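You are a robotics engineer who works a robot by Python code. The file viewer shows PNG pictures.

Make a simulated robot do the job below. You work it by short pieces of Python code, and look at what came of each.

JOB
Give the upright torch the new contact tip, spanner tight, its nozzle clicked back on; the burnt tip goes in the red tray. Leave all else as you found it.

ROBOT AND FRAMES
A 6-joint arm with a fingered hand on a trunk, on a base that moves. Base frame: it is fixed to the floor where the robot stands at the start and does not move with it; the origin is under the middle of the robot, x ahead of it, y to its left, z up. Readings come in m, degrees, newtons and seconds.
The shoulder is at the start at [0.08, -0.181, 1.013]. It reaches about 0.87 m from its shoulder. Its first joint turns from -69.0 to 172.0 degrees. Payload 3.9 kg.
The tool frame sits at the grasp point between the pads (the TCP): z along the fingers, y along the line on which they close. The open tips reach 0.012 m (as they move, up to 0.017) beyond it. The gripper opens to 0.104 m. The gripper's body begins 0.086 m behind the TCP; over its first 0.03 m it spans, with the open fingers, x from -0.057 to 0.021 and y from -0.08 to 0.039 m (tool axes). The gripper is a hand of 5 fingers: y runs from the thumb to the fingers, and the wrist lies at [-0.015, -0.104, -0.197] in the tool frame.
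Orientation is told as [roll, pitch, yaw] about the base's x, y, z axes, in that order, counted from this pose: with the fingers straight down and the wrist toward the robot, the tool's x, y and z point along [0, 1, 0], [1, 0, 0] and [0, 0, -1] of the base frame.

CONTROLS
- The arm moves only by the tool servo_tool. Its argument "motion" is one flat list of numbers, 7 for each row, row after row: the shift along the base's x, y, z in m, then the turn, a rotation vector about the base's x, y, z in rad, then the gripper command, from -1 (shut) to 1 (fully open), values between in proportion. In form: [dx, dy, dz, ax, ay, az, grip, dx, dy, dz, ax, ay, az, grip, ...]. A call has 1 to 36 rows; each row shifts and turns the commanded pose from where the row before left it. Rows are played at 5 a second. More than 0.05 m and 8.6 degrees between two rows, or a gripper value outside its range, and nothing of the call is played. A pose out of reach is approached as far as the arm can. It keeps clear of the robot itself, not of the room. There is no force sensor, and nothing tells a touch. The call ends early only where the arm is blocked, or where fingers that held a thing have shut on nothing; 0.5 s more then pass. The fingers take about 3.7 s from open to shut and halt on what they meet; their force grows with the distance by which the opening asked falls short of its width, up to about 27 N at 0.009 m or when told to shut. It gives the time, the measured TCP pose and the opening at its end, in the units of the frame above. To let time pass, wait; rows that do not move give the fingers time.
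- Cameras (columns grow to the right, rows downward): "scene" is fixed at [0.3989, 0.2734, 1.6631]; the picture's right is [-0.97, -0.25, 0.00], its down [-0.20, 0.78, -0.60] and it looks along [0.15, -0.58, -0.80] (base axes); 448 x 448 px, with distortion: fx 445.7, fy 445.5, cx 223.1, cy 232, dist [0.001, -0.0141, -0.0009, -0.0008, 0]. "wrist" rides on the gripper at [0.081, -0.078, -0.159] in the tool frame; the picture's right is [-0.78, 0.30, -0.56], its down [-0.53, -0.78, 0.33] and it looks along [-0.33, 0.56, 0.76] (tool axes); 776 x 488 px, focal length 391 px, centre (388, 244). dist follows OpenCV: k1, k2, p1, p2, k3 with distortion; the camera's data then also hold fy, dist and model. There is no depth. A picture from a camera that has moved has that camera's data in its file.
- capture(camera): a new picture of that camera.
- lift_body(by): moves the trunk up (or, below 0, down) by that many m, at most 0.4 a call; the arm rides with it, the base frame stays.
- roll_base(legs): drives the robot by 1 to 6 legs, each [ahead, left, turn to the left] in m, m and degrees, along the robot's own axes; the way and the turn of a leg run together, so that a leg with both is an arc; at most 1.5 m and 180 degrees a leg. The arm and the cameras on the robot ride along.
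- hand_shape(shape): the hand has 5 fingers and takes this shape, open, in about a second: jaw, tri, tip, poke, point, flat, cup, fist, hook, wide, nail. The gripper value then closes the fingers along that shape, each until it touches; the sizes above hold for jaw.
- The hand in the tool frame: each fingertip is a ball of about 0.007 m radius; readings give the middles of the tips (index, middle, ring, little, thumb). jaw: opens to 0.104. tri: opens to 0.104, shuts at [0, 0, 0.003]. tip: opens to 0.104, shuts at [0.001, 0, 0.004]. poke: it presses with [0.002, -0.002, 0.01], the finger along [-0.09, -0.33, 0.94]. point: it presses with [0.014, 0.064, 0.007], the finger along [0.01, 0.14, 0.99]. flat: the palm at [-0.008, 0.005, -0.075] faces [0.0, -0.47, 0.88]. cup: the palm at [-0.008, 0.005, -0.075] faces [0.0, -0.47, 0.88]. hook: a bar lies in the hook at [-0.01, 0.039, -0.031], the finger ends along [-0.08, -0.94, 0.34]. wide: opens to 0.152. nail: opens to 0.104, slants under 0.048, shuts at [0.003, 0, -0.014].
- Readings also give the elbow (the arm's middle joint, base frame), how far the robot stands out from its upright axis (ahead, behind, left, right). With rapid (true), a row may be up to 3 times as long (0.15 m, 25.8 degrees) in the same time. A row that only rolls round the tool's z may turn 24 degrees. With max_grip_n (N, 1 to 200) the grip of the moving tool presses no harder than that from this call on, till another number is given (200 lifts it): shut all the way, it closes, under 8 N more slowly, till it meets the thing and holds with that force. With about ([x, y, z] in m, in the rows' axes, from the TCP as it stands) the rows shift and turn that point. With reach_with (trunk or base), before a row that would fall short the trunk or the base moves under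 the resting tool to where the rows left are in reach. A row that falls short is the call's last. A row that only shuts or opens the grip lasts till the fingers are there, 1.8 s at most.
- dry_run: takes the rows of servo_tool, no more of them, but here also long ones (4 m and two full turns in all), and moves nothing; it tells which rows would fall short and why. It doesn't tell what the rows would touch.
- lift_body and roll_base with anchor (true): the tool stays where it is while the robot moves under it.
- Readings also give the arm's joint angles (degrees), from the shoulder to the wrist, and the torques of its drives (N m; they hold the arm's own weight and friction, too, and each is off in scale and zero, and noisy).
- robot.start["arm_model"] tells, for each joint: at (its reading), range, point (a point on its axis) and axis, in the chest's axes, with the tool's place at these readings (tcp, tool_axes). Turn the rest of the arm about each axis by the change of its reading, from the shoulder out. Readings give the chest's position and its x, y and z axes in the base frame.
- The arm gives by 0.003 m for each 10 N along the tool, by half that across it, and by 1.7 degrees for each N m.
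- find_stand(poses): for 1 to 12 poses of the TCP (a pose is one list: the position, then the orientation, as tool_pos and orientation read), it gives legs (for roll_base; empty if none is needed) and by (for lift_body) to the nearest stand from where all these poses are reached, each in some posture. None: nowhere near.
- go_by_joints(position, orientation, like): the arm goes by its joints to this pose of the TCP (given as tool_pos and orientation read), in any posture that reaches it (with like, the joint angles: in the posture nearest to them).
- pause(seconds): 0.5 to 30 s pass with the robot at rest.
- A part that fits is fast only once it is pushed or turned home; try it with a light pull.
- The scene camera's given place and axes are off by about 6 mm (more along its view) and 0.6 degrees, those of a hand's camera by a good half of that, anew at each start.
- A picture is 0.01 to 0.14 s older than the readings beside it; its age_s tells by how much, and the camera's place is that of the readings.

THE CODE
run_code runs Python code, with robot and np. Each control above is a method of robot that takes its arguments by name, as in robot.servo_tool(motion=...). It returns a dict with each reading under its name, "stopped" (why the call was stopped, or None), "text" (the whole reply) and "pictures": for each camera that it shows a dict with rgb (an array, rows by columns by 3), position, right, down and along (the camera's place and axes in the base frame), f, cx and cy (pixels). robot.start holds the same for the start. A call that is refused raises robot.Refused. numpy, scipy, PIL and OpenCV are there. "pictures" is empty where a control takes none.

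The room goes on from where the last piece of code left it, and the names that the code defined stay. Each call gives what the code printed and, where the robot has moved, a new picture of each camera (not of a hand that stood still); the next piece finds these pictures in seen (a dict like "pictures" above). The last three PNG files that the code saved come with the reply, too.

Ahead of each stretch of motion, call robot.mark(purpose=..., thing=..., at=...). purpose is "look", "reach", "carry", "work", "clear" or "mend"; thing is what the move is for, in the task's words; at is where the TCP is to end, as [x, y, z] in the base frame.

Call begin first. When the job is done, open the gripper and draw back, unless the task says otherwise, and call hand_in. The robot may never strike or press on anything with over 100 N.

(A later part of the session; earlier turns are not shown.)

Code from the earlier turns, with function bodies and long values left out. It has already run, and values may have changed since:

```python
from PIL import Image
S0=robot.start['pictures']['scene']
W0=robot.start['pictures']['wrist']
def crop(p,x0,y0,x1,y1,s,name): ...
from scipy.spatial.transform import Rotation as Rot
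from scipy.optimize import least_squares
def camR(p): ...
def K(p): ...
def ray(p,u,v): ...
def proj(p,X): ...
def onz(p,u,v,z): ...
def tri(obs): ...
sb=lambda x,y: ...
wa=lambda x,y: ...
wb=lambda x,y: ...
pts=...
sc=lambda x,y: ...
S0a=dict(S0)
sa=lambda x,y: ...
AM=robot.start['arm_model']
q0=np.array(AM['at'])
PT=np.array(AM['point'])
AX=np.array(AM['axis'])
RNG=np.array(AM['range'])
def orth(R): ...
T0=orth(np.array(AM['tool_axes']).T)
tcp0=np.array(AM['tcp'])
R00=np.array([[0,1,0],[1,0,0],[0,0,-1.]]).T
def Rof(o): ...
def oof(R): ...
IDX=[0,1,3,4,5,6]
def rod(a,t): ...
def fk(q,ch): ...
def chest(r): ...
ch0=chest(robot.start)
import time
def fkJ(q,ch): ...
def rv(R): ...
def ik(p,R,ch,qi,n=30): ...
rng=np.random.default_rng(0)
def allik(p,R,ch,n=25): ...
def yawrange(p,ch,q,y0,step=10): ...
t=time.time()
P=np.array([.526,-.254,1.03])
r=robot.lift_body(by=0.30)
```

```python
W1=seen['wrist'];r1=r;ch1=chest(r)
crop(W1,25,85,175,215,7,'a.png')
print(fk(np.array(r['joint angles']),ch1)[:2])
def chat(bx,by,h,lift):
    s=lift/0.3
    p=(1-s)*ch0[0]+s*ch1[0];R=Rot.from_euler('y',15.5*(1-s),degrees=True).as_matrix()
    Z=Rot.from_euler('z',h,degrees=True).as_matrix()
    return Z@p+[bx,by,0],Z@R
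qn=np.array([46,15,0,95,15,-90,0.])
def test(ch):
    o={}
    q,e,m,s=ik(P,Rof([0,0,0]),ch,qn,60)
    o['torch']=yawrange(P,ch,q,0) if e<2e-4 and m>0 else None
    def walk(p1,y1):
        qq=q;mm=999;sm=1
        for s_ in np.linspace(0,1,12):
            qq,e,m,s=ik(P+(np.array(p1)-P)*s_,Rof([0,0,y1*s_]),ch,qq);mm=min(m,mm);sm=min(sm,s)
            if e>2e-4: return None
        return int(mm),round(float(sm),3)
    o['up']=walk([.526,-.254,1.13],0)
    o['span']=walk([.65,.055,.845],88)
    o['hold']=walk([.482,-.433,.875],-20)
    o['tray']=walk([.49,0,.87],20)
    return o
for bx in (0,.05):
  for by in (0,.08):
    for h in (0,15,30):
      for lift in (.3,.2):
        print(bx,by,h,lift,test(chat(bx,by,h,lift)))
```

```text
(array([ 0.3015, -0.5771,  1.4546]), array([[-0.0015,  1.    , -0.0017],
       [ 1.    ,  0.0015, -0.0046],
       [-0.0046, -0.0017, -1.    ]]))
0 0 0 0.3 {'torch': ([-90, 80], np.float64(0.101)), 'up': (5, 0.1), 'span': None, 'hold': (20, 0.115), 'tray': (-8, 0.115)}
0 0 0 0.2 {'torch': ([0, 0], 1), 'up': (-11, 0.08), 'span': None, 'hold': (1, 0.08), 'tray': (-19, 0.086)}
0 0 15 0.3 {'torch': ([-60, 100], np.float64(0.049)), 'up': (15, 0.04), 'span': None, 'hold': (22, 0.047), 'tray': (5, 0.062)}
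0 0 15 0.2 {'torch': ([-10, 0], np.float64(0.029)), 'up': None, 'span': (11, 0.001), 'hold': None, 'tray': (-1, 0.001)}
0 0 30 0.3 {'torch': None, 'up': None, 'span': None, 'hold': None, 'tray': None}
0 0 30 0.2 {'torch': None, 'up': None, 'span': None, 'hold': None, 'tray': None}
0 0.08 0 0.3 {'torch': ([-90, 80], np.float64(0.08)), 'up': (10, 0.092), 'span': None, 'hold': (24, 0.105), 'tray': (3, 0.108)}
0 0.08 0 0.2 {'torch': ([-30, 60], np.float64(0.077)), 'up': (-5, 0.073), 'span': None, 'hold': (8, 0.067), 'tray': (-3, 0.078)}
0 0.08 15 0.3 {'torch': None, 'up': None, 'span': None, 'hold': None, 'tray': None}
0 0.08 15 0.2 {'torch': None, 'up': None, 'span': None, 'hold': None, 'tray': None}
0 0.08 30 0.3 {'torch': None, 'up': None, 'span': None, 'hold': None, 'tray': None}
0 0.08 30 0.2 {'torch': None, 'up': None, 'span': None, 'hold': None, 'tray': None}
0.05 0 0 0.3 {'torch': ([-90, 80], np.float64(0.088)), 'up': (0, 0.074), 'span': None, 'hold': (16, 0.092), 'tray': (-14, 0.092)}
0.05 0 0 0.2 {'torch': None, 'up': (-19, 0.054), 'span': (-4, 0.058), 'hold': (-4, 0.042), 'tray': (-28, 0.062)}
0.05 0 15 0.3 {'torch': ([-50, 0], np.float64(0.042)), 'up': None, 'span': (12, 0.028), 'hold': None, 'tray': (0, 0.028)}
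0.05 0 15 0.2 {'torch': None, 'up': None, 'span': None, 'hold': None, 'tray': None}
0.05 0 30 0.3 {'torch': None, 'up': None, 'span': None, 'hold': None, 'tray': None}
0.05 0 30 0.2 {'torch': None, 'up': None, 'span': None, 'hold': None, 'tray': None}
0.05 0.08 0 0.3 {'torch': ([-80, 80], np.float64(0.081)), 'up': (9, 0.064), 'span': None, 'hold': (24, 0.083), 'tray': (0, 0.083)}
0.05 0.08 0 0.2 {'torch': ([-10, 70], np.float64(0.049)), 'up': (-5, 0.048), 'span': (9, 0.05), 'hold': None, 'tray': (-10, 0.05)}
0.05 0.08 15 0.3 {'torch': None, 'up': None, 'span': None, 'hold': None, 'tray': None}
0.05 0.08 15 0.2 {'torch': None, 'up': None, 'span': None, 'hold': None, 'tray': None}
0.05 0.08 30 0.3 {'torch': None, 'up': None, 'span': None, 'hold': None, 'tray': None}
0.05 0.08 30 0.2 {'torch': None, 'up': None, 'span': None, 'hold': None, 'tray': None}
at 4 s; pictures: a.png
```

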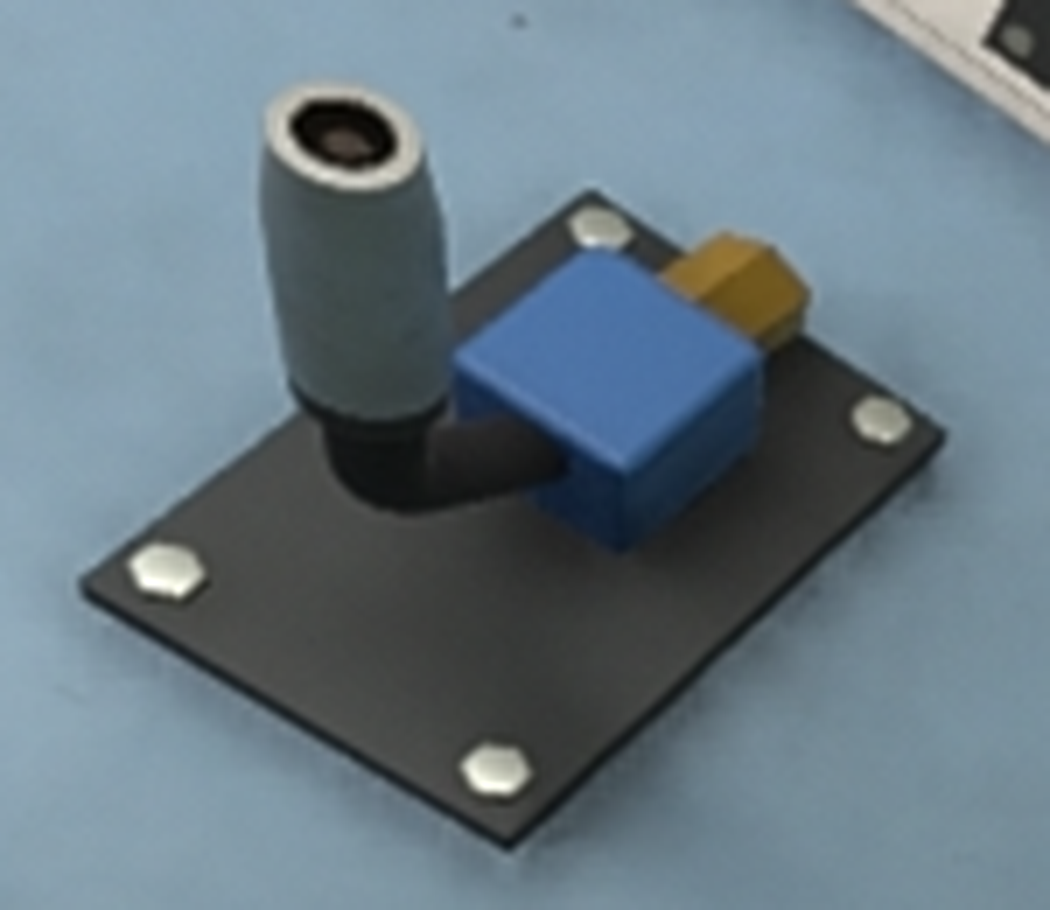

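```python
w1=lambda x,y:(25+x/7-.5,85+y/7-.5)
print('nozzle top',tri([(S0,*sb(547,175)),(W1,*w1(343,136))]))
for k,c in [('plate_nearL',w1(167,570)),('plate_nearR',w1(497,770)),('plate_farR',w1(880,420))]: print(k,tri([(S0,*pts[k][0]),(W1,*c)]),tri([(W0,*pts[k][1]),(W1,*c)]))
seeds=[np.array(s,float) for s in ([46,15,0,95,15,-90,0],[20,60,0,100,50,-60,20],[40,-10,0,90,-10,-90,0])]
def nat(p,y,ch):
    best=None
    for s in seeds:
        q,e,m,sv=ik(np.array(p),Rof([0,0,y]),ch,s,50)
        if e<2e-4 and q[5]<0 and (best is None or m>best[1]): best=(q,m,sv)
        if best and best[1]>0: break
    return best
t=time.time()
for bx in (0,.04,.08):
  for by in (0,.06,.12,.18,.26):
    for h in (-20,-10,0,10):
        ch=chat(bx,by,h,.3)
        b=nat(P,0,ch)
        if not b or b[1]<3: continue
        yr=yawrange(P,ch,b[0],0)
        f=lambda b:(int(b[1]),round(float(b[2]),3)) if b else None
        sp=[f(nat([.65,.055,.845],88,chat(bx,by,h,l))) for l in (.3,.22,.15,.08)]
        if any(s and s[0]>2 for s in sp):
            print(bx,by,h,yr[0],float(yr[1]),'up',f(nat([.526,-.254,1.13],0,ch)),'hold',f(nat([.482,-.433,.875],0,ch)),'tray',f(nat([.5,-.02,.87],30,ch)),'span',sp)
print(time.time()-t)
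```

```text
nozzle top (array([ 0.5258, -0.2525,  1.0502]), [0.0019, 0.0019])
plate_nearL (array([ 0.5087, -0.2152,  0.8595]), [0.0014, 0.0014]) (array([ 0.5067, -0.2195,  0.8695]), [0.0004, 0.0004])
plate_nearR (array([ 0.5071, -0.2912,  0.8565]), [0.0012, 0.0012]) (array([ 0.5035, -0.2954,  0.87  ]), [0.0003, 0.0003])
plate_farR (array([ 0.6427, -0.2962,  0.857 ]), [0.0032, 0.0032]) (array([ 0.6389, -0.3006,  0.8704]), [0.0004, 0.0004])
0 0 0 [-90, 80] 0.101 up (5, 0.1) hold (55, 0.115) tray (-2, 0.137) span [None, None, None, (4, 0.063)]
0 0 10 [-70, 90] 0.079 up (6, 0.065) hold (48, 0.079) tray (7, 0.135) span [None, None, (15, 0.069), (8, 0.094)]
0 0.06 0 [-90, 80] 0.086 up (8, 0.093) hold (59, 0.095) tray (6, 0.138) span [None, None, (11, 0.037), (9, 0.074)]
0 0.06 10 [-70, 90] 0.063 up (20, 0.048) hold (52, 0.065) tray (17, 0.132) span [None, (22, 0.027), (15, 0.078), (4, 0.099)]
0 0.12 -10 [-130, 80] 0.042 up (12, 0.123) hold (51, 0.066) tray (6, 0.141) span [None, None, None, (6, 0.036)]
0 0.12 0 [-100, 80] 0.067 up (14, 0.088) hold (61, 0.074) tray (16, 0.138) span [None, None, (16, 0.045), (5, 0.078)]
0 0.12 10 [-80, 90] 0.043 up (27, 0.009) hold (57, 0.057) tray (28, 0.127) span [None, (27, 0.035), (12, 0.079), (2, 0.098)]
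0 0.18 -10 [-130, 70] 0.007 up (16, 0.115) hold None tray (15, 0.141) span [None, None, None, (11, 0.034)]
0 0.18 0 [-110, 80] 0.034 up (21, 0.082) hold (41, 0.038) tray (26, 0.136) span [None, None, (16, 0.042), (3, 0.075)]
0 0.18 10 [-90, 80] 0.017 up None hold (54, 0.045) tray (40, 0.122) span [None, (25, 0.03), (10, 0.075), (1, 0.091)]
0 0.26 0 [-130, 50] 0.031 up (27, 0.074) hold None tray (39, 0.133) span [None, None, (18, 0.014), (2, 0.061)]
0.04 0 0 [-90, 80] 0.092 up (0, 0.079) hold (47, 0.11) tray (-5, 0.13) span [None, (5, 0.016), (3, 0.075), (1, 0.098)]
0.04 0 10 [-60, 100] 0.056 up (6, 0.044) hold (38, 0.053) tray (3, 0.126) span [None, (14, 0.071), (13, 0.103), (2, 0.121)]
0.04 0.06 0 [-90, 80] 0.088 up (6, 0.072) hold (55, 0.092) tray (4, 0.129) span [None, (10, 0.042), (9, 0.085), (1, 0.107)]
0.04 0.06 10 [-60, 100] 0.019 up None hold (35, 0.038) tray (15, 0.123) span [None, (21, 0.08), (9, 0.108), (0, 0.122)]
0.04 0.12 -10 [-110, 70] 0.087 up (8, 0.103) hold (54, 0.085) tray (4, 0.135) span [None, None, (5, 0.056), (3, 0.085)]
0.04 0.12 0 [-90, 80] 0.082 up (16, 0.065) hold (65, 0.077) tray (15, 0.128) span [None, (16, 0.049), (9, 0.089), (-1, 0.108)]
0.04 0.18 -10 [-120, 70] 0.061 up (14, 0.103) hold (42, 0.046) tray (15, 0.136) span [None, None, (11, 0.054), (0, 0.084)]
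0.04 0.18 0 [-90, 80] 0.062 up (27, 0.057) hold (57, 0.057) tray (27, 0.126) span [None, (21, 0.046), (7, 0.086), (-2, 0.103)]
0.04 0.26 -20 [-120, 40] 0.011 up (20, 0.104) hold None tray (16, 0.134) span [None, None, None, (8, 0.026)]
0.04 0.26 -10 [-130, 60] 0.0 up (20, 0.095) hold None tray (28, 0.137) span [None, None, (13, 0.037), (0, 0.072)]
0.04 0.26 0 [-120, 70] 0.027 up (35, 0.051) hold None tray (42, 0.123) span [None, (21, 0.024), (6, 0.073), (-3, 0.09)]
0.08 0 0 [-80, 80] 0.074 up (-4, 0.06) hold (40, 0.092) tray (-9, 0.12) span [None, (3, 0.077), (0, 0.105), (-2, 0.117)]
0.08 0 10 [-60, 100] 0.016 up (3, 0.019) hold (17, 0.009) tray (0, 0.117) span [(14, 0.051), (12, 0.104), (7, 0.126), (-3, 0.125)]
0.08 0.06 0 [-80, 80] 0.067 up (6, 0.05) hold (48, 0.079) tray (1, 0.119) span [None, (9, 0.087), (6, 0.114), (-4, 0.126)]
0.08 0.12 -10 [-100, 70] 0.098 up (6, 0.082) hold (56, 0.092) tray (3, 0.124) span [None, (5, 0.059), (3, 0.094), (-4, 0.113)]
0.08 0.12 0 [-80, 80] 0.055 up (18, 0.035) hold (57, 0.069) tray (14, 0.117) span [(17, 0.016), (15, 0.09), (3, 0.116), (-7, 0.127)]
0.08 0.18 -10 [-100, 70] 0.08 up (14, 0.084) hold (56, 0.066) tray (15, 0.125) span [None, (12, 0.057), (4, 0.093), (-6, 0.113)]
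0.08 0.18 0 [-80, 80] 0.039 up None hold (67, 0.061) tray (28, 0.114) span [(20, 0.009), (13, 0.088), (1, 0.112), (-7, 0.117)]
0.08 0.26 -20 [-140, 60] 0.012 up (16, 0.111) hold None tray (18, 0.138) span [None, None, (9, 0.048), (-3, 0.08)]
0.08 0.26 -10 [-120, 70] 0.036 up (22, 0.083) hold None tray (30, 0.127) span [None, (17, 0.04), (2, 0.083), (-7, 0.101)]
0.08 0.26 0 [-100, 70] 0.027 up None hold None tray (35, 0.11) span [None, (12, 0.075), (1, 0.099), (-6, 0.105)]
3.0721421241760254
at 4 s; pictures: none, as the robot has not moved
```

```python
f=lambda b:(int(b[1]),round(float(b[2]),3)) if b else None
ch=chat(.02,.06,3,.3);b=nat(P,0,ch)
print(yawrange(P,ch,b[0],0),f(nat([.526,-.254,1.13],0,ch)),f(nat([.482,-.433,.875],0,ch)),f(nat([.5,-.02,.87],30,ch)),[f(nat([.65,.055,.845],88,chat(.02,.06,3,l))) for l in (.3,.22,.18,.15,.08)])
r=robot.roll_base(legs=[[.02,.06,3.3]]);print(r['text'])
ch2=chest(r)
q=np.array(r['joint angles']);p0=np.array(r['tool_pos'])
for s in np.linspace(0,1,13):
    q,e,m,sv=ik(p0*(1-s)+s*np.array([.526,-.254,1.11]),Rof([0,0,3*(1-s)]),ch2,q);print(q.round(0),round(e,4),int(m),round(sv,3),fk(q,ch2)[2][2])
```

```text
([-80, 80], np.float64(0.087)) (9, 0.071) (57, 0.087) (8, 0.132) [None, (14, 0.018), (13, 0.06), (13, 0.076), (3, 0.099)]
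time: 6.0
tool_pos: [0.3555, -0.5002, 1.4538]
orientation: [-0.1, 0.2, 3.5]
width: 0.1039
shape: jaw
fingertips: [[0.0062, 0.057, 0.0032], [-0.0113, 0.0592, 0.0037], [-0.0276, 0.0591, 0.0004], [-0.0433, 0.0567, -0.0185], [-0.0003, -0.0592, 0.0012]]
joint angles: [29.6, 118.0, 0.0, 83.6, 118.4, -85.7, -5.9]
joint torques: [3.16, 9.78, -0.5, -1.32, -0.77, 0.35, 0.06]
elbow: [0.008, -0.4141, 1.4827]
trunk travel left (down, up): [-0.435, 0.022]
robot x, y, heading: [0.0192, 0.0643, 3.7]
stands out: [0.379, 0.301, 0.284, 0.643]
chest position: [-0.0111, 0.0563, 1.3316]
chest axes: [[0.9983, 0.0588, -0.0016], [-0.0588, 0.9983, 0.0027], [0.0018, -0.0026, 1.0]]
[ 28. 118.   0.  82. 119. -85.  -7.] 0.0 28 0.05 [ 0.0064 -0.4117  1.485 ]
[ 35. 109.   0.  92. 109. -88.   2.] 0.0 27 0.036 [ 0.0169 -0.4319  1.4399]
[  48.   92.    0.   99.   93. -101.   10.] 0.0027 14 0.009 [ 0.0689 -0.4475  1.3623]
[ 45.  88.   0. 106.  89. -98.  17.] 0.0438 16 0.034 [ 0.0865 -0.4465  1.3455]
[ 41.  85.   0. 111.  86. -96.  22.] 0.0494 19 0.028 [ 0.0979 -0.4448  1.3313]
[ 38.  82.   0. 116.  82. -95.  26.] 0.0488 20 0.023 [ 0.1094 -0.442   1.3135]
[ 34.  78.   0. 119.  78. -94.  29.] 0.0436 20 0.018 [ 0.12   -0.4375  1.2925]
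[ 31.  74.   0. 121.  74. -94.  31.] 0.0339 21 0.013 [ 0.1295 -0.4308  1.268 ]
[ 30.  65.   0. 121.  66. -98.  29.] 0.0167 17 0.001 [ 0.1493 -0.4127  1.227 ]
[ 19.  71.   0. 123.  64. -85.  33.] 0.0 20 0.019 [ 0.1183 -0.4276  1.2427]
[ 24.  54.   0. 122.  50. -97.  28.] 0.0 18 0.042 [ 0.1588 -0.3781  1.1648]
[  25.   41.    0.  120.   39. -102.   22.] 0.0 13 0.058 [ 0.1827 -0.3273  1.1191]
[  26.   31.    0.  117.   29. -102.   16.] 0.0001 12 0.073 [ 0.1965 -0.2791  1.0892]
at 6 s; pictures: scene, wrist
```

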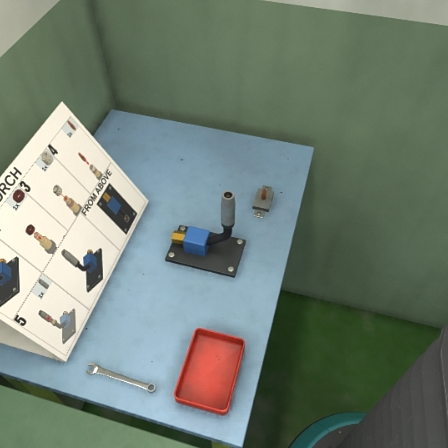

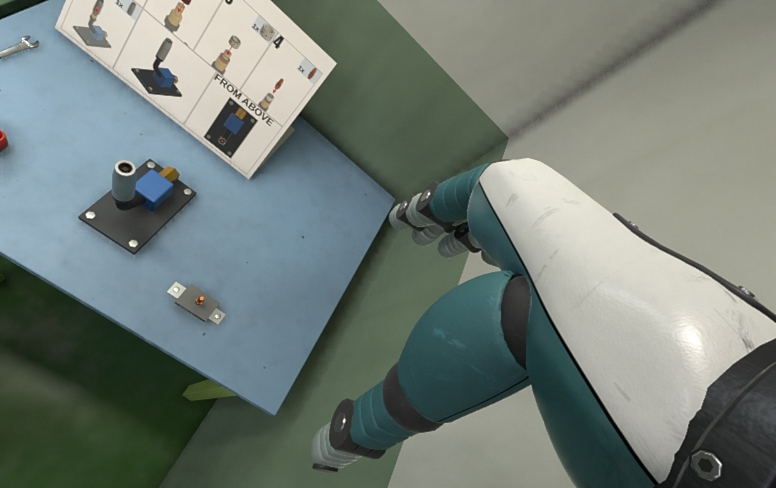

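```python
W2=seen['wrist'];r2=r
qa=np.array(r['joint angles'])
for tgt in ([.526,-.254,1.11],[.52,-.275,1.10]):
    qb=nat(tgt,0,ch2)[0];print(qb)
    for s in np.linspace(0,1,9):
        a,b,PP=fk(qa+(qb-qa)*s,ch2);print(a,oof(b).round(0),PP[2],PP[4])
crop(W2,50,0,345,185,4,'a.png')
```

```text
[  25.5104   30.7978    0.      116.9465   28.9317 -102.2268   16.0079]
[ 0.3527 -0.4958  1.455 ] [-0.  0.  3.] [ 0.0039 -0.4125  1.483 ] [ 0.2497 -0.5157  1.6525]
[ 0.3815 -0.5021  1.383 ] [-1.  5.  4.] [ 0.0348 -0.4349  1.4327] [ 0.2961 -0.5213  1.5888]
[ 0.4105 -0.4945  1.3164] [-1.  9.  5.] [ 0.0658 -0.4459  1.3789] [ 0.3377 -0.5113  1.5271]
[ 0.4389 -0.474   1.2569] [-2. 10.  6.] [ 0.0957 -0.4451  1.3233] [ 0.3729 -0.4879  1.4701]
[ 0.4655 -0.4424  1.2064] [-3. 11.  6.] [ 0.1236 -0.4325  1.268 ] [ 0.4003 -0.4534  1.42  ]
[ 0.4888 -0.4017  1.166 ] [-4.  9.  6.] [ 0.1483 -0.4085  1.2151] [ 0.4189 -0.4111  1.3782]
[ 0.5075 -0.3546  1.1366] [-4.  7.  5.] [ 0.1691 -0.3741  1.1665] [ 0.4284 -0.3642  1.3456]
[ 0.5202 -0.3043  1.1182] [-3.  4.  3.] [ 0.1853 -0.3304  1.124 ] [ 0.4291 -0.3159  1.3221]
[ 0.526 -0.254  1.11 ] [-0.  0.  0.] [ 0.1965 -0.279   1.0891] [ 0.4216 -0.2691  1.3072]
[ 21.3841  37.692    0.     117.1196  34.4752 -96.7351  18.7691]
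[ 0.3527 -0.4958  1.455 ] [-0.  0.  3.] [ 0.0039 -0.4125  1.483 ] [ 0.2497 -0.5157  1.6525]
[ 0.3819 -0.5009  1.386 ] [-1.  5.  4.] [ 0.0333 -0.4335  1.4371] [ 0.2957 -0.5195  1.5915]
[ 0.4102 -0.4937  1.3213] [-1.  8.  4.] [ 0.062  -0.4449  1.3874] [ 0.3362 -0.5099  1.5317]
[ 0.437  -0.4752  1.2626] [-2. 10.  5.] [ 0.0889 -0.4464  1.3356] [ 0.3698 -0.4885  1.4754]
[ 0.4617 -0.4467  1.2112] [-3. 10.  5.] [ 0.1132 -0.4379  1.2831] [ 0.3955 -0.4576  1.4245]
[ 0.4832 -0.41    1.1686] [-4.  9.  5.] [ 0.1341 -0.4196  1.2317] [ 0.4129 -0.4196  1.3806]
[ 0.5007 -0.3673  1.1357] [-3.  7.  5.] [ 0.1512 -0.3922  1.183 ] [ 0.4218 -0.3773  1.3447]
[ 0.5132 -0.3213  1.1129] [-2.  4.  3.] [ 0.164  -0.3564  1.1386] [ 0.4225 -0.3333  1.3169]
[ 0.52  -0.275  1.1  ] [-0.  0. -0.] [ 0.1723 -0.3133  1.0999] [ 0.4156 -0.2901  1.2972]
at 6 s; pictures: a.png
```

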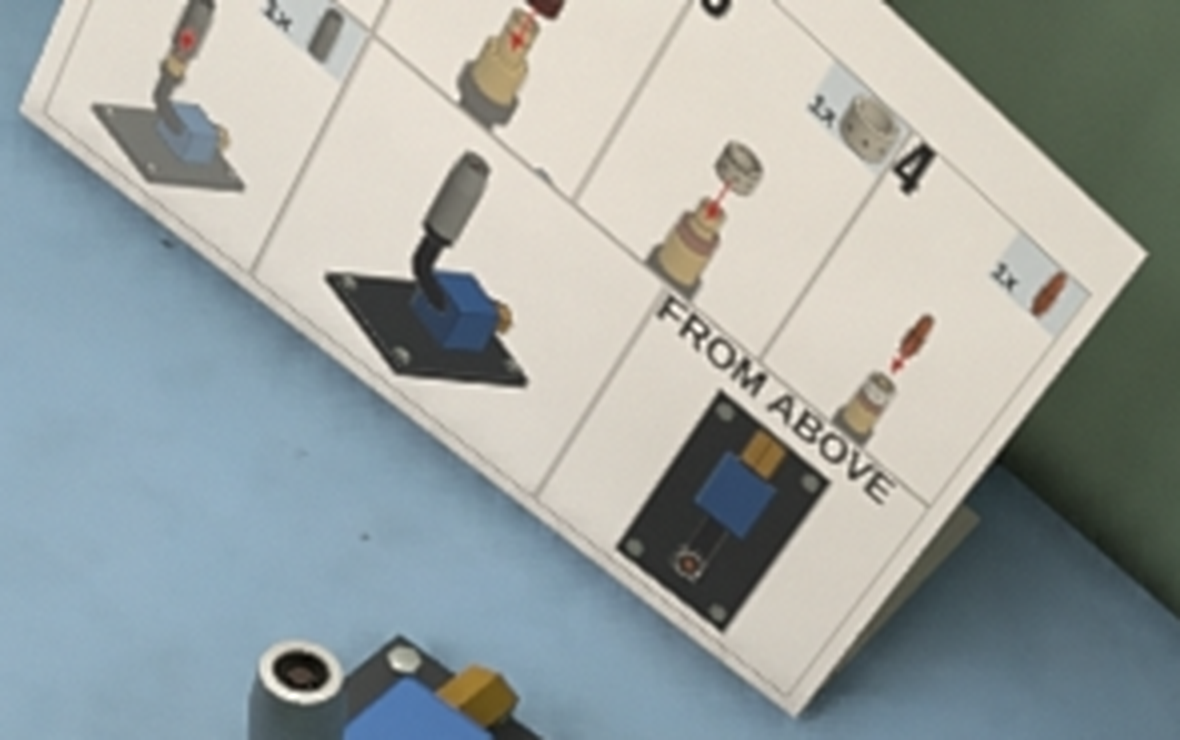

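```python
tgt=[.515,-.335,1.11]
qb=nat(tgt,0,ch2)[0];print(qb)
robot.mark(purpose='reach',thing='nozzle',at=[.526,-.253,1.02])
r=robot.go_by_joints(position=tgt,orientation=[0,0,0],like=[float(x) for x in qb]);print(r['text'])
```

```text
[ 15.9665  55.7594   0.     113.8132  49.1665 -83.979   22.5328]
time: 9.8
tool_pos: [0.5164, -0.334, 1.1116]
orientation: [-0.1, 0.1, -0.1]
width: 0.1039
shape: jaw
fingertips: [[0.0062, 0.057, 0.0032], [-0.0113, 0.0592, 0.0037], [-0.0276, 0.0591, 0.0004], [-0.0433, 0.0567, -0.0185], [-0.0003, -0.0592, 0.0012]]
joint angles: [16.0, 55.7, 0.0, 115.2, 48.5, -85.0, 23.5]
joint torques: [11.22, 7.84, -0.57, 2.8, -1.13, 0.35, 0.09]
elbow: [0.135, -0.3858, 1.1619]
trunk travel left (down, up): [-0.435, 0.022]
robot x, y, heading: [0.0191, 0.0639, 3.7]
stands out: [0.548, 0.301, 0.284, 0.537]
chest position: [-0.0098, 0.0548, 1.3315]
chest axes: [[0.9983, 0.0587, -0.0024], [-0.0587, 0.9983, 0.0037], [0.0026, -0.0036, 1.0]]
at 10 s; pictures: scene, wrist
```

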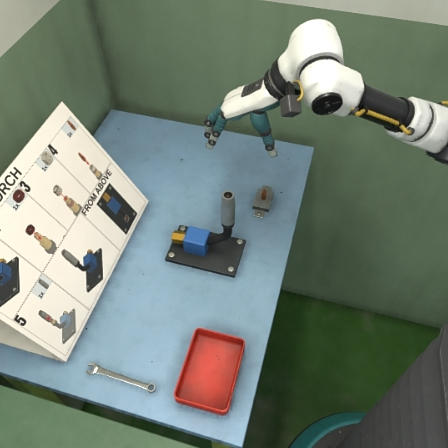

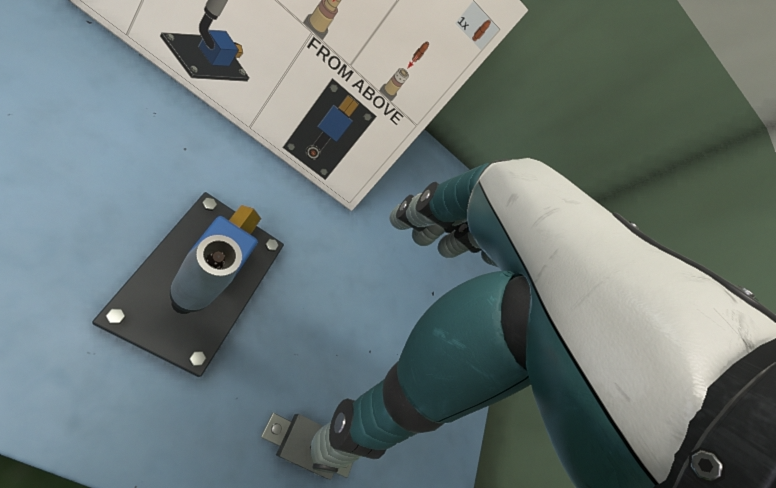

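```python
W3=seen['wrist'];r3=r;S3=seen['scene']
crop(W3,160,200,280,320,8,'a.png')
print(tri([(W3,218.5,255.5),(W1,*w1(343,136)),(W2,124.5,167.3),(S0,*sb(547,175))]))
LOG=[(W0,robot.start),(W1,r1),(W2,r2),(W3,r3)]
cmd={'p':np.array(tgt),'R':Rof([0,0,0]),'g':1.0}
def gw(w): return float(np.clip(w/0.104*2-1,-1,1))
def rows_to(wps,start=None):
    st=start or cmd;p=st['p'].copy();R=st['R'].copy();g=st['g'];rows=[]
    for w in wps:
        p1=np.array(w.get('p',p),float);R1=w['R'] if 'R' in w else (Rof(w['o']) if 'o' in w else R);g1=w.get('g',g)
        d=p1-p;a=Rot.from_matrix(R1@R.T).as_rotvec()
        n=w.get('n') or max(1,int(np.ceil(max(np.linalg.norm(d)/w.get('v',.025),np.degrees(np.linalg.norm(a))/w.get('w',7.5))-1e-6)))
        for k in range(n): rows.append([*(d/n),*(a/n),g1 if w.get('gnow') else g+(g1-g)*(k+1)/n])
        p,R,g=p1,R1,g1
    return rows,{'p':p,'R':R,'g':g}
def brief(r):
    print('t',r['time'],'stopped',r['stopped'],'pos',r['tool_pos'],'ori',r['orientation'],'w',r['width'],'\n q',r['joint angles'],'tau',r['joint torques'])
def go(*wps,quiet=False,**kw):
    global r
    rows,end=rows_to(wps)
    assert len(rows)<=36,len(rows)
    r=robot.servo_tool(motion=[float(x) for row in rows for x in row],**kw)
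    cmd.update(end)
    if r['stopped']: print(r['text'])
    elif not quiet: brief(r)
    if r['pictures'].get('wrist') is not None: LOG.append((r['pictures']['wrist'],r))
    return r
def dry(*wps):
    rows,end=rows_to(wps);print(len(rows),robot.dry_run(motion=[float(x) for row in rows for x in row])['text'])
dry(dict(p=[.526,-.251,1.075],g=gw(.06)))
go(dict(p=[.524,-.262,1.09],g=gw(.07),v=.02),dict(p=[.526,-.251,1.075],g=gw(.06),v=.012))
print(r['text'],r['pictures'].keys())
```

```text
(array([ 0.526 , -0.2539,  1.0502]), [0.0029, 0.0018, 0.0027, 0.0026])
4 every row is in reach
fingertips at the last pose, as now bent (base frame): [[0.584, -0.245, 1.072], [0.585, -0.262, 1.071], [0.585, -0.279, 1.075], [0.583, -0.294, 1.094], [0.467, -0.251, 1.073]]
t 11.4 stopped None pos [0.5266, -0.2497, 1.076] ori [0.0, -0.1, -0.1] w 0.0534 
 q [21.3, 28.3, 0.0, 116.8, 25.3, -98.5, 14.9] tau [13.09, 5.25, -0.41, 3.88, -0.81, 0.45, 0.04]
time: 11.4
tool_pos: [0.5266, -0.2497, 1.076]
orientation: [0.0, -0.1, -0.1]
width: 0.0534
shape: jaw
fingertips: [[0.0057, 0.0333, 0.0039], [-0.0111, 0.0368, 0.0043], [-0.0268, 0.0379, -0.0005], [-0.0426, 0.0395, -0.0123], [-0.0001, -0.0313, 0.0036]]
joint angles: [21.3, 28.3, 0.0, 116.8, 25.3, -98.5, 14.9]
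joint torques: [13.09, 5.25, -0.41, 3.88, -0.81, 0.45, 0.04]
elbow: [0.1803, -0.2667, 1.0716]
joints allow a turn about the tool's z of: [80.0, -80.0]
trunk travel left (down, up): [-0.435, 0.022]
robot x, y, heading: [0.0191, 0.0639, 3.7]
stands out: [0.557, 0.301, 0.284, 0.411]
chest position: [-0.0102, 0.0558, 1.3321]
chest axes: [[0.9983, 0.0587, -0.0026], [-0.0587, 0.9983, 0.0029], [0.0028, -0.0028, 1.0]] dict_keys([])
at 12 s; pictures: scene, wrist, a.png
```

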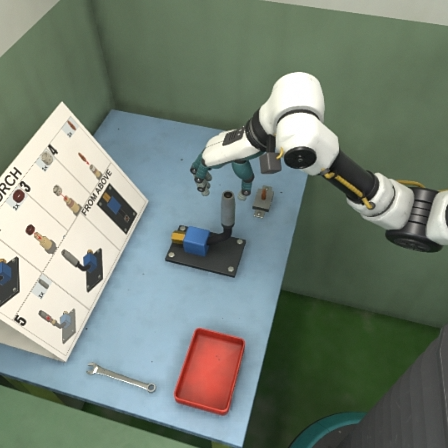

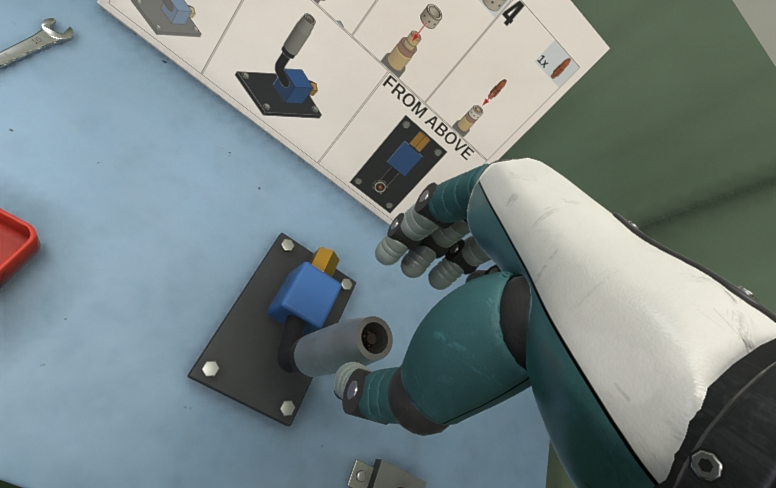

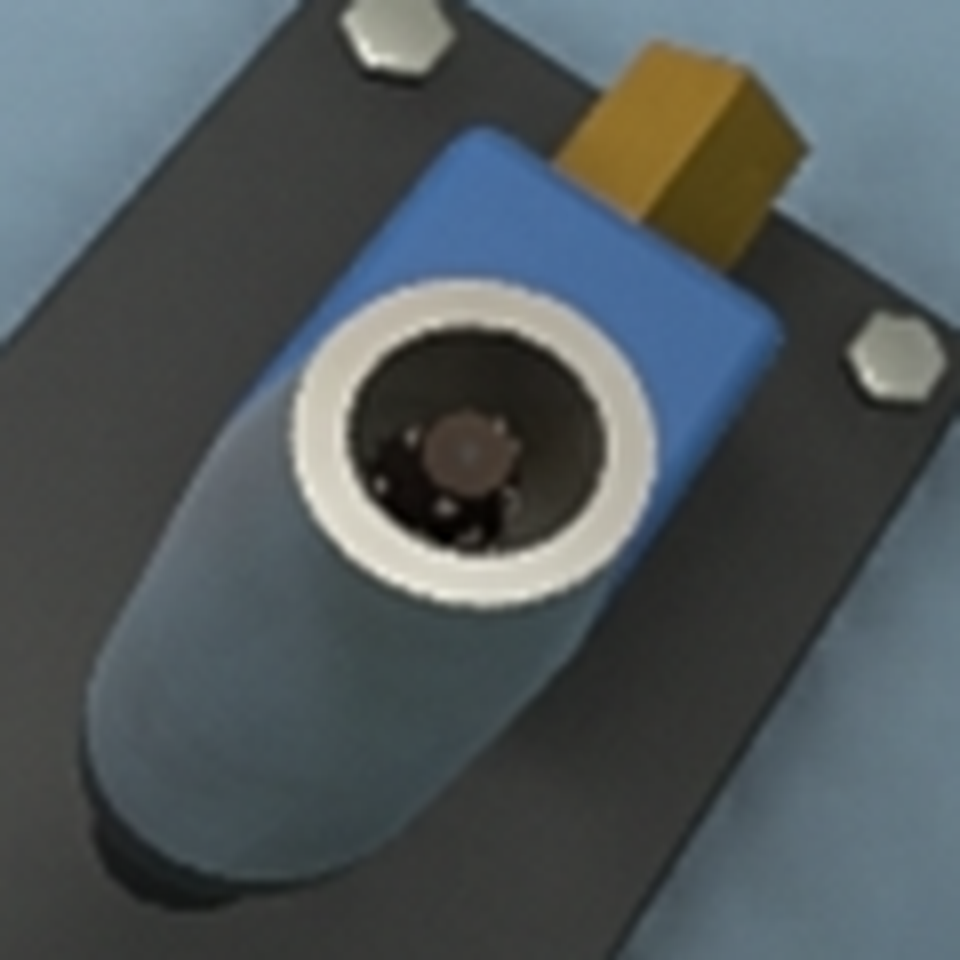

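```python
from PIL import ImageDraw
W4=seen['wrist'];r4=r;S4=seen['scene'];LOG.append((W4,r4))
def tool(r): return np.array(r['tool_pos']),Rof(r['orientation'])
def view(p,x0,y0,x1,y1,s,name,polys=(),pts_=(),gain=1,gamma=1):
    a=np.clip((p['rgb']/255.*gain),0,1)**gamma*255
    im=Image.fromarray(a.astype(np.uint8)).crop((x0,y0,x1,y1)).resize((int((x1-x0)*s),int((y1-y0)*s)),Image.BICUBIC)
    d=ImageDraw.Draw(im);T=lambda uv:((uv[0]+.5-x0)*s,(uv[1]+.5-y0)*s)
    cols=['lime','red','cyan','yellow','magenta']
    for i,pl in enumerate(polys): d.line([T(u) for u in pl],fill=cols[i%5],width=1)
    for u in pts_:
        x,y=T(u);d.line([x-5,y,x+5,y],fill='red');d.line([x,y-5,x,y+5],fill='red')
    im.save(name)
def circ(c,rad,n=(0,0,1),k=48,ph=0):
    n=np.array(n,float);n/=np.linalg.norm(n);a=np.array([1.,0,0])-n*n[0];a/=np.linalg.norm(a);b=np.cross(n,a);t=np.linspace(0,2*np.pi,k+1)+ph
    return np.array(c)+rad*(np.outer(np.cos(t),a)+np.outer(np.sin(t),b))
def tips(p,r):
    t,R=tool(r);out=[]
    for f_ in r['fingertips']:
        c=t+R@np.array(f_);out.append(proj(p,circ(c,.007,c-p['position'])))
    return out
view(W4,320,210,480,420,5,'a.png',tips(W4,r4))
for p,rr in LOG:
    t,R=tool(rr);print(R.T@(p['position']-t),(R.T@camR(p)).T.ravel())
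crop(W4,0,5,90,75,10,'b.png')
```

```text
[ 0.082  -0.0773 -0.1568] [-0.7759  0.2931 -0.5586 -0.533  -0.7782  0.332  -0.3374  0.5554  0.7601]
[ 0.082  -0.0786 -0.1587] [-0.777   0.2942 -0.5566 -0.5329 -0.7781  0.3326 -0.3352  0.555   0.7613]
[ 0.0828 -0.0771 -0.1578] [-0.7759  0.2956 -0.5573 -0.5351 -0.7764  0.3331 -0.3342  0.5567  0.7605]
[ 0.0813 -0.0802 -0.157 ] [-0.7754  0.2953 -0.5582 -0.5354 -0.7761  0.3332 -0.3348  0.5572  0.7599]
[ 0.0819 -0.0788 -0.1571] [-0.7765  0.2973 -0.5556 -0.5348 -0.7771  0.3317 -0.3332  0.5547  0.7624]
at 12 s; pictures: a.png, b.png
```

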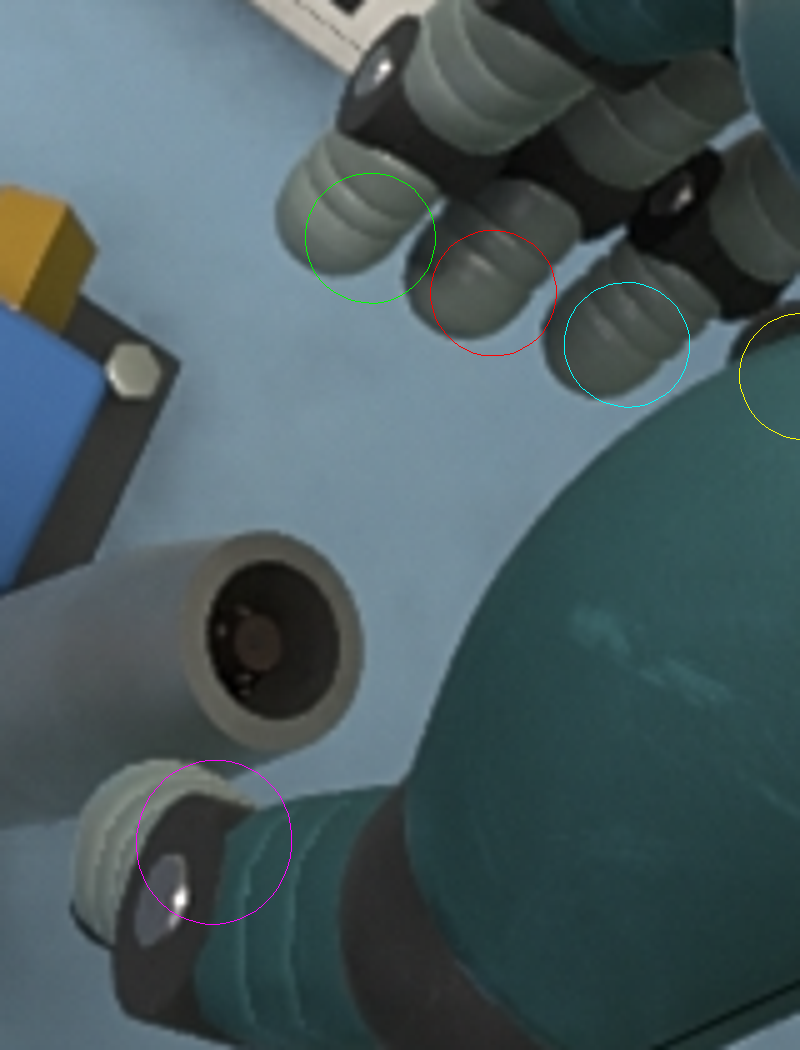

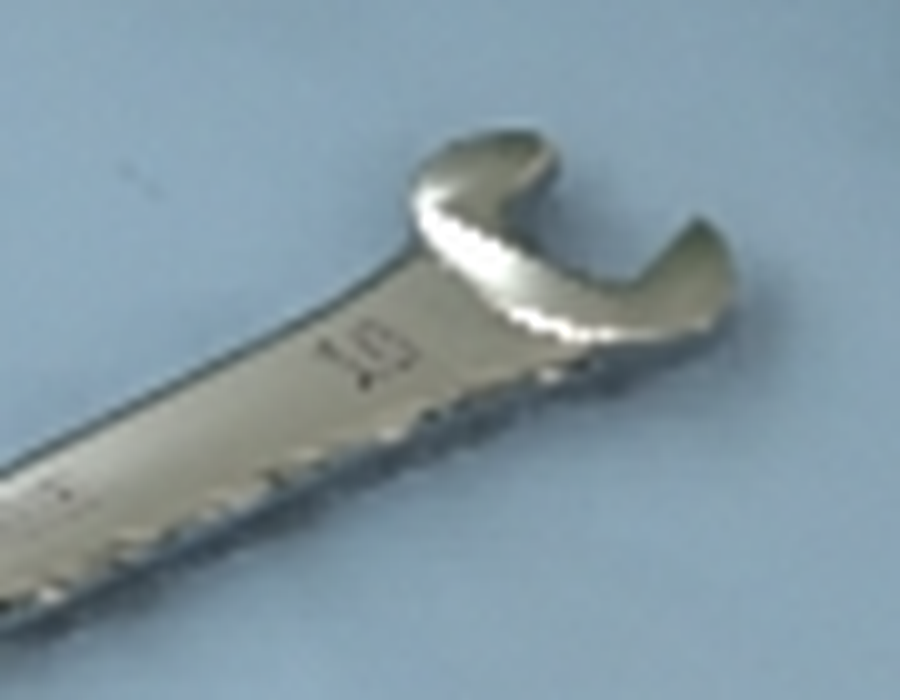

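```python
from scipy import ndimage as ndi
def gray(p): return p['rgb'].astype(float).mean(2)
def specks(p,th=7):
    g=gray(p);d=ndi.median_filter(g,9)-ndi.gaussian_filter(g,.7)
    rgb=ndi.median_filter(p['rgb'],(7,7,1)).astype(float)
    blue=(rgb[...,2]>rgb[...,0]*1.15)&(rgb[...,2]<rgb[...,0]*1.6)&(rgb[...,2]>100)&(rgb[...,2]>rgb[...,1]*1.04)
    blue=ndi.binary_erosion(blue,iterations=5)
    m=(d==ndi.maximum_filter(d,7))&(d>th)&blue;out=[]
    for y,x in zip(*np.nonzero(m)):
        w=np.clip(d[y-3:y+4,x-3:x+4]-d[y,x]*.3,0,None);c=ndi.center_of_mass(w);out.append((x-3+c[1],y-3+c[0],d[y,x]))
    return out
for n,p in [('W0',W0),('W1',W1),('W2',W2),('W3',W3),('W4',W4),('S',S0a)]:
    print(n)
    for u,v,d in specks(p): print('  ',round(u,1),round(v,1),int(d),onz(p,u,v,.85))
```

```text
W0
   406.5 73.8 13 [ 0.9333 -0.6085  0.85  ]
   334.7 112.0 40 [ 0.7198 -0.5311  0.85  ]
   126.1 124.9 8 [ 0.4915 -0.3452  0.85  ]
   229.2 125.7 8 [ 0.5744 -0.4264  0.85  ]
   263.3 133.4 23 [ 0.5975 -0.4654  0.85  ]
   25.0 153.4 20 [ 0.4035 -0.3049  0.85  ]
   208.3 222.2 54 [ 0.4401 -0.4762  0.85  ]
   299.5 274.8 32 [ 0.4419 -0.6013  0.85  ]
W1
   80.4 66.4 7 [ 0.7105 -0.1236  0.85  ]
   98.7 87.6 17 [ 0.6937 -0.1682  0.85  ]
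   337.8 151.1 13 [ 0.928  -0.6071  0.85  ]
   273.9 191.6 34 [ 0.7167 -0.5304  0.85  ]
   216.6 215.5 13 [ 0.5952 -0.4647  0.85  ]
   55.9 249.3 8 [ 0.4018 -0.3049  0.85  ]
   174.5 284.5 30 [ 0.4385 -0.4761  0.85  ]
   238.8 316.9 18 [ 0.4404 -0.6007  0.85  ]
W2
   124.8 113.0 8 [ 0.7122 -0.1235  0.85  ]
   140.7 133.8 19 [ 0.6955 -0.168   0.85  ]
   365.3 194.1 12 [ 0.9305 -0.6074  0.85  ]
   302.6 236.7 32 [ 0.7185 -0.5306  0.85  ]
   246.8 261.9 15 [ 0.5971 -0.4648  0.85  ]
   92.2 298.6 8 [ 0.4035 -0.3049  0.85  ]
   203.6 333.8 31 [ 0.4404 -0.4764  0.85  ]
   264.1 367.2 19 [ 0.4421 -0.6011  0.85  ]
W3
   88.6 21.9 37 [ 0.7593 -0.018   0.85  ]
   154.2 112.9 26 [ 0.7088 -0.1223  0.85  ]
   8.7 114.2 18 [ 0.6217 -0.0445  0.85  ]
   184.6 148.7 39 [ 0.6917 -0.1676  0.85  ]
   432.5 293.3 45 [ 0.7149 -0.5316  0.85  ]
   369.5 351.2 27 [ 0.5932 -0.4656  0.85  ]
   88.1 352.4 14 [ 0.4737 -0.2166  0.85  ]
   93.8 353.3 9 [ 0.4747 -0.2206  0.85  ]
   336.4 354.9 10 [ 0.57   -0.4266  0.85  ]
   236.3 398.0 10 [ 0.4875 -0.3456  0.85  ]
W4
   176.8 10.7 11 [0.8294 0.0115 0.85  ]
   164.2 61.3 36 [ 0.7585 -0.0185  0.85  ]
   10.8 129.7 54 [0.6067 0.0146 0.85  ]
   229.2 152.4 26 [ 0.708  -0.1229  0.85  ]
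   97.9 162.2 20 [ 0.6209 -0.0449  0.85  ]
   258.8 187.8 45 [ 0.6909 -0.168   0.85  ]
   65.0 318.5 23 [ 0.4965 -0.1063  0.85  ]
   42.5 364.4 17 [ 0.4633 -0.1145  0.85  ]
   184.9 406.7 15 [ 0.473  -0.2168  0.85  ]
   190.1 407.5 9 [ 0.4739 -0.2208  0.85  ]
   321.8 445.5 9 [ 0.4868 -0.3458  0.85  ]
S
   118.2 128.6 14 [ 0.9129 -0.5813  0.85  ]
   287.6 158.4 9 [ 0.4444 -0.5814  0.85  ]
   181.2 159.3 26 [ 0.7099 -0.5105  0.85  ]
   280.9 192.0 27 [ 0.4412 -0.4626  0.85  ]
   142.9 273.7 16 [ 0.6854 -0.1617  0.85  ]
   128.2 289.4 7 [ 0.7016 -0.1185  0.85  ]
   222.0 317.8 7 [ 0.4972 -0.1041  0.85  ]
   151.5 361.2 17 [0.603 0.014 0.85 ]
at 12 s; pictures: none, as the robot has not moved
```

```python
c=robot.capture(camera='wrist');print(c.keys(),c['pictures']['wrist']['position'],W4['position'])
r=robot.pause(seconds=.5);print(r['text'])
W4=robot.capture(camera='wrist')['pictures']['wrist'];r4=r;print(W4['position'])
view(W4,320,210,480,420,5,'a.png',tips(W4,r4))
```

```text
dict_keys(['stopped', 'text', 'taken', 'pictures']) [ 0.4477 -0.1677  1.233 ] [ 0.4477 -0.1677  1.233 ]
time: 12.0
tool_pos: [0.5265, -0.2498, 1.0761]
orientation: [0.1, -0.1, -0.1]
width: 0.0604
shape: jaw
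fingertips: [[0.0057, 0.0365, 0.0035], [-0.0111, 0.0368, 0.0043], [-0.0268, 0.0379, -0.0005], [-0.0426, 0.0395, -0.0123], [0.0004, -0.0381, 0.0028]]
joint angles: [21.3, 28.4, 0.0, 116.8, 25.4, -98.5, 14.9]
joint torques: [12.53, 5.38, -0.34, 4.07, -0.88, 0.41, 0.06]
elbow: [0.1822, -0.269, 1.0739]
trunk travel left (down, up): [-0.435, 0.022]
robot x, y, heading: [0.0191, 0.0639, 3.7]
stands out: [0.557, 0.301, 0.284, 0.412]
chest position: [-0.0103, 0.0557, 1.3321]
chest axes: [[0.9983, 0.0587, -0.0026], [-0.0587, 0.9983, 0.003], [0.0027, -0.0029, 1.0]]
[ 0.4476 -0.1678  1.2332]
at 12 s; pictures: scene, wrist, a.png
```

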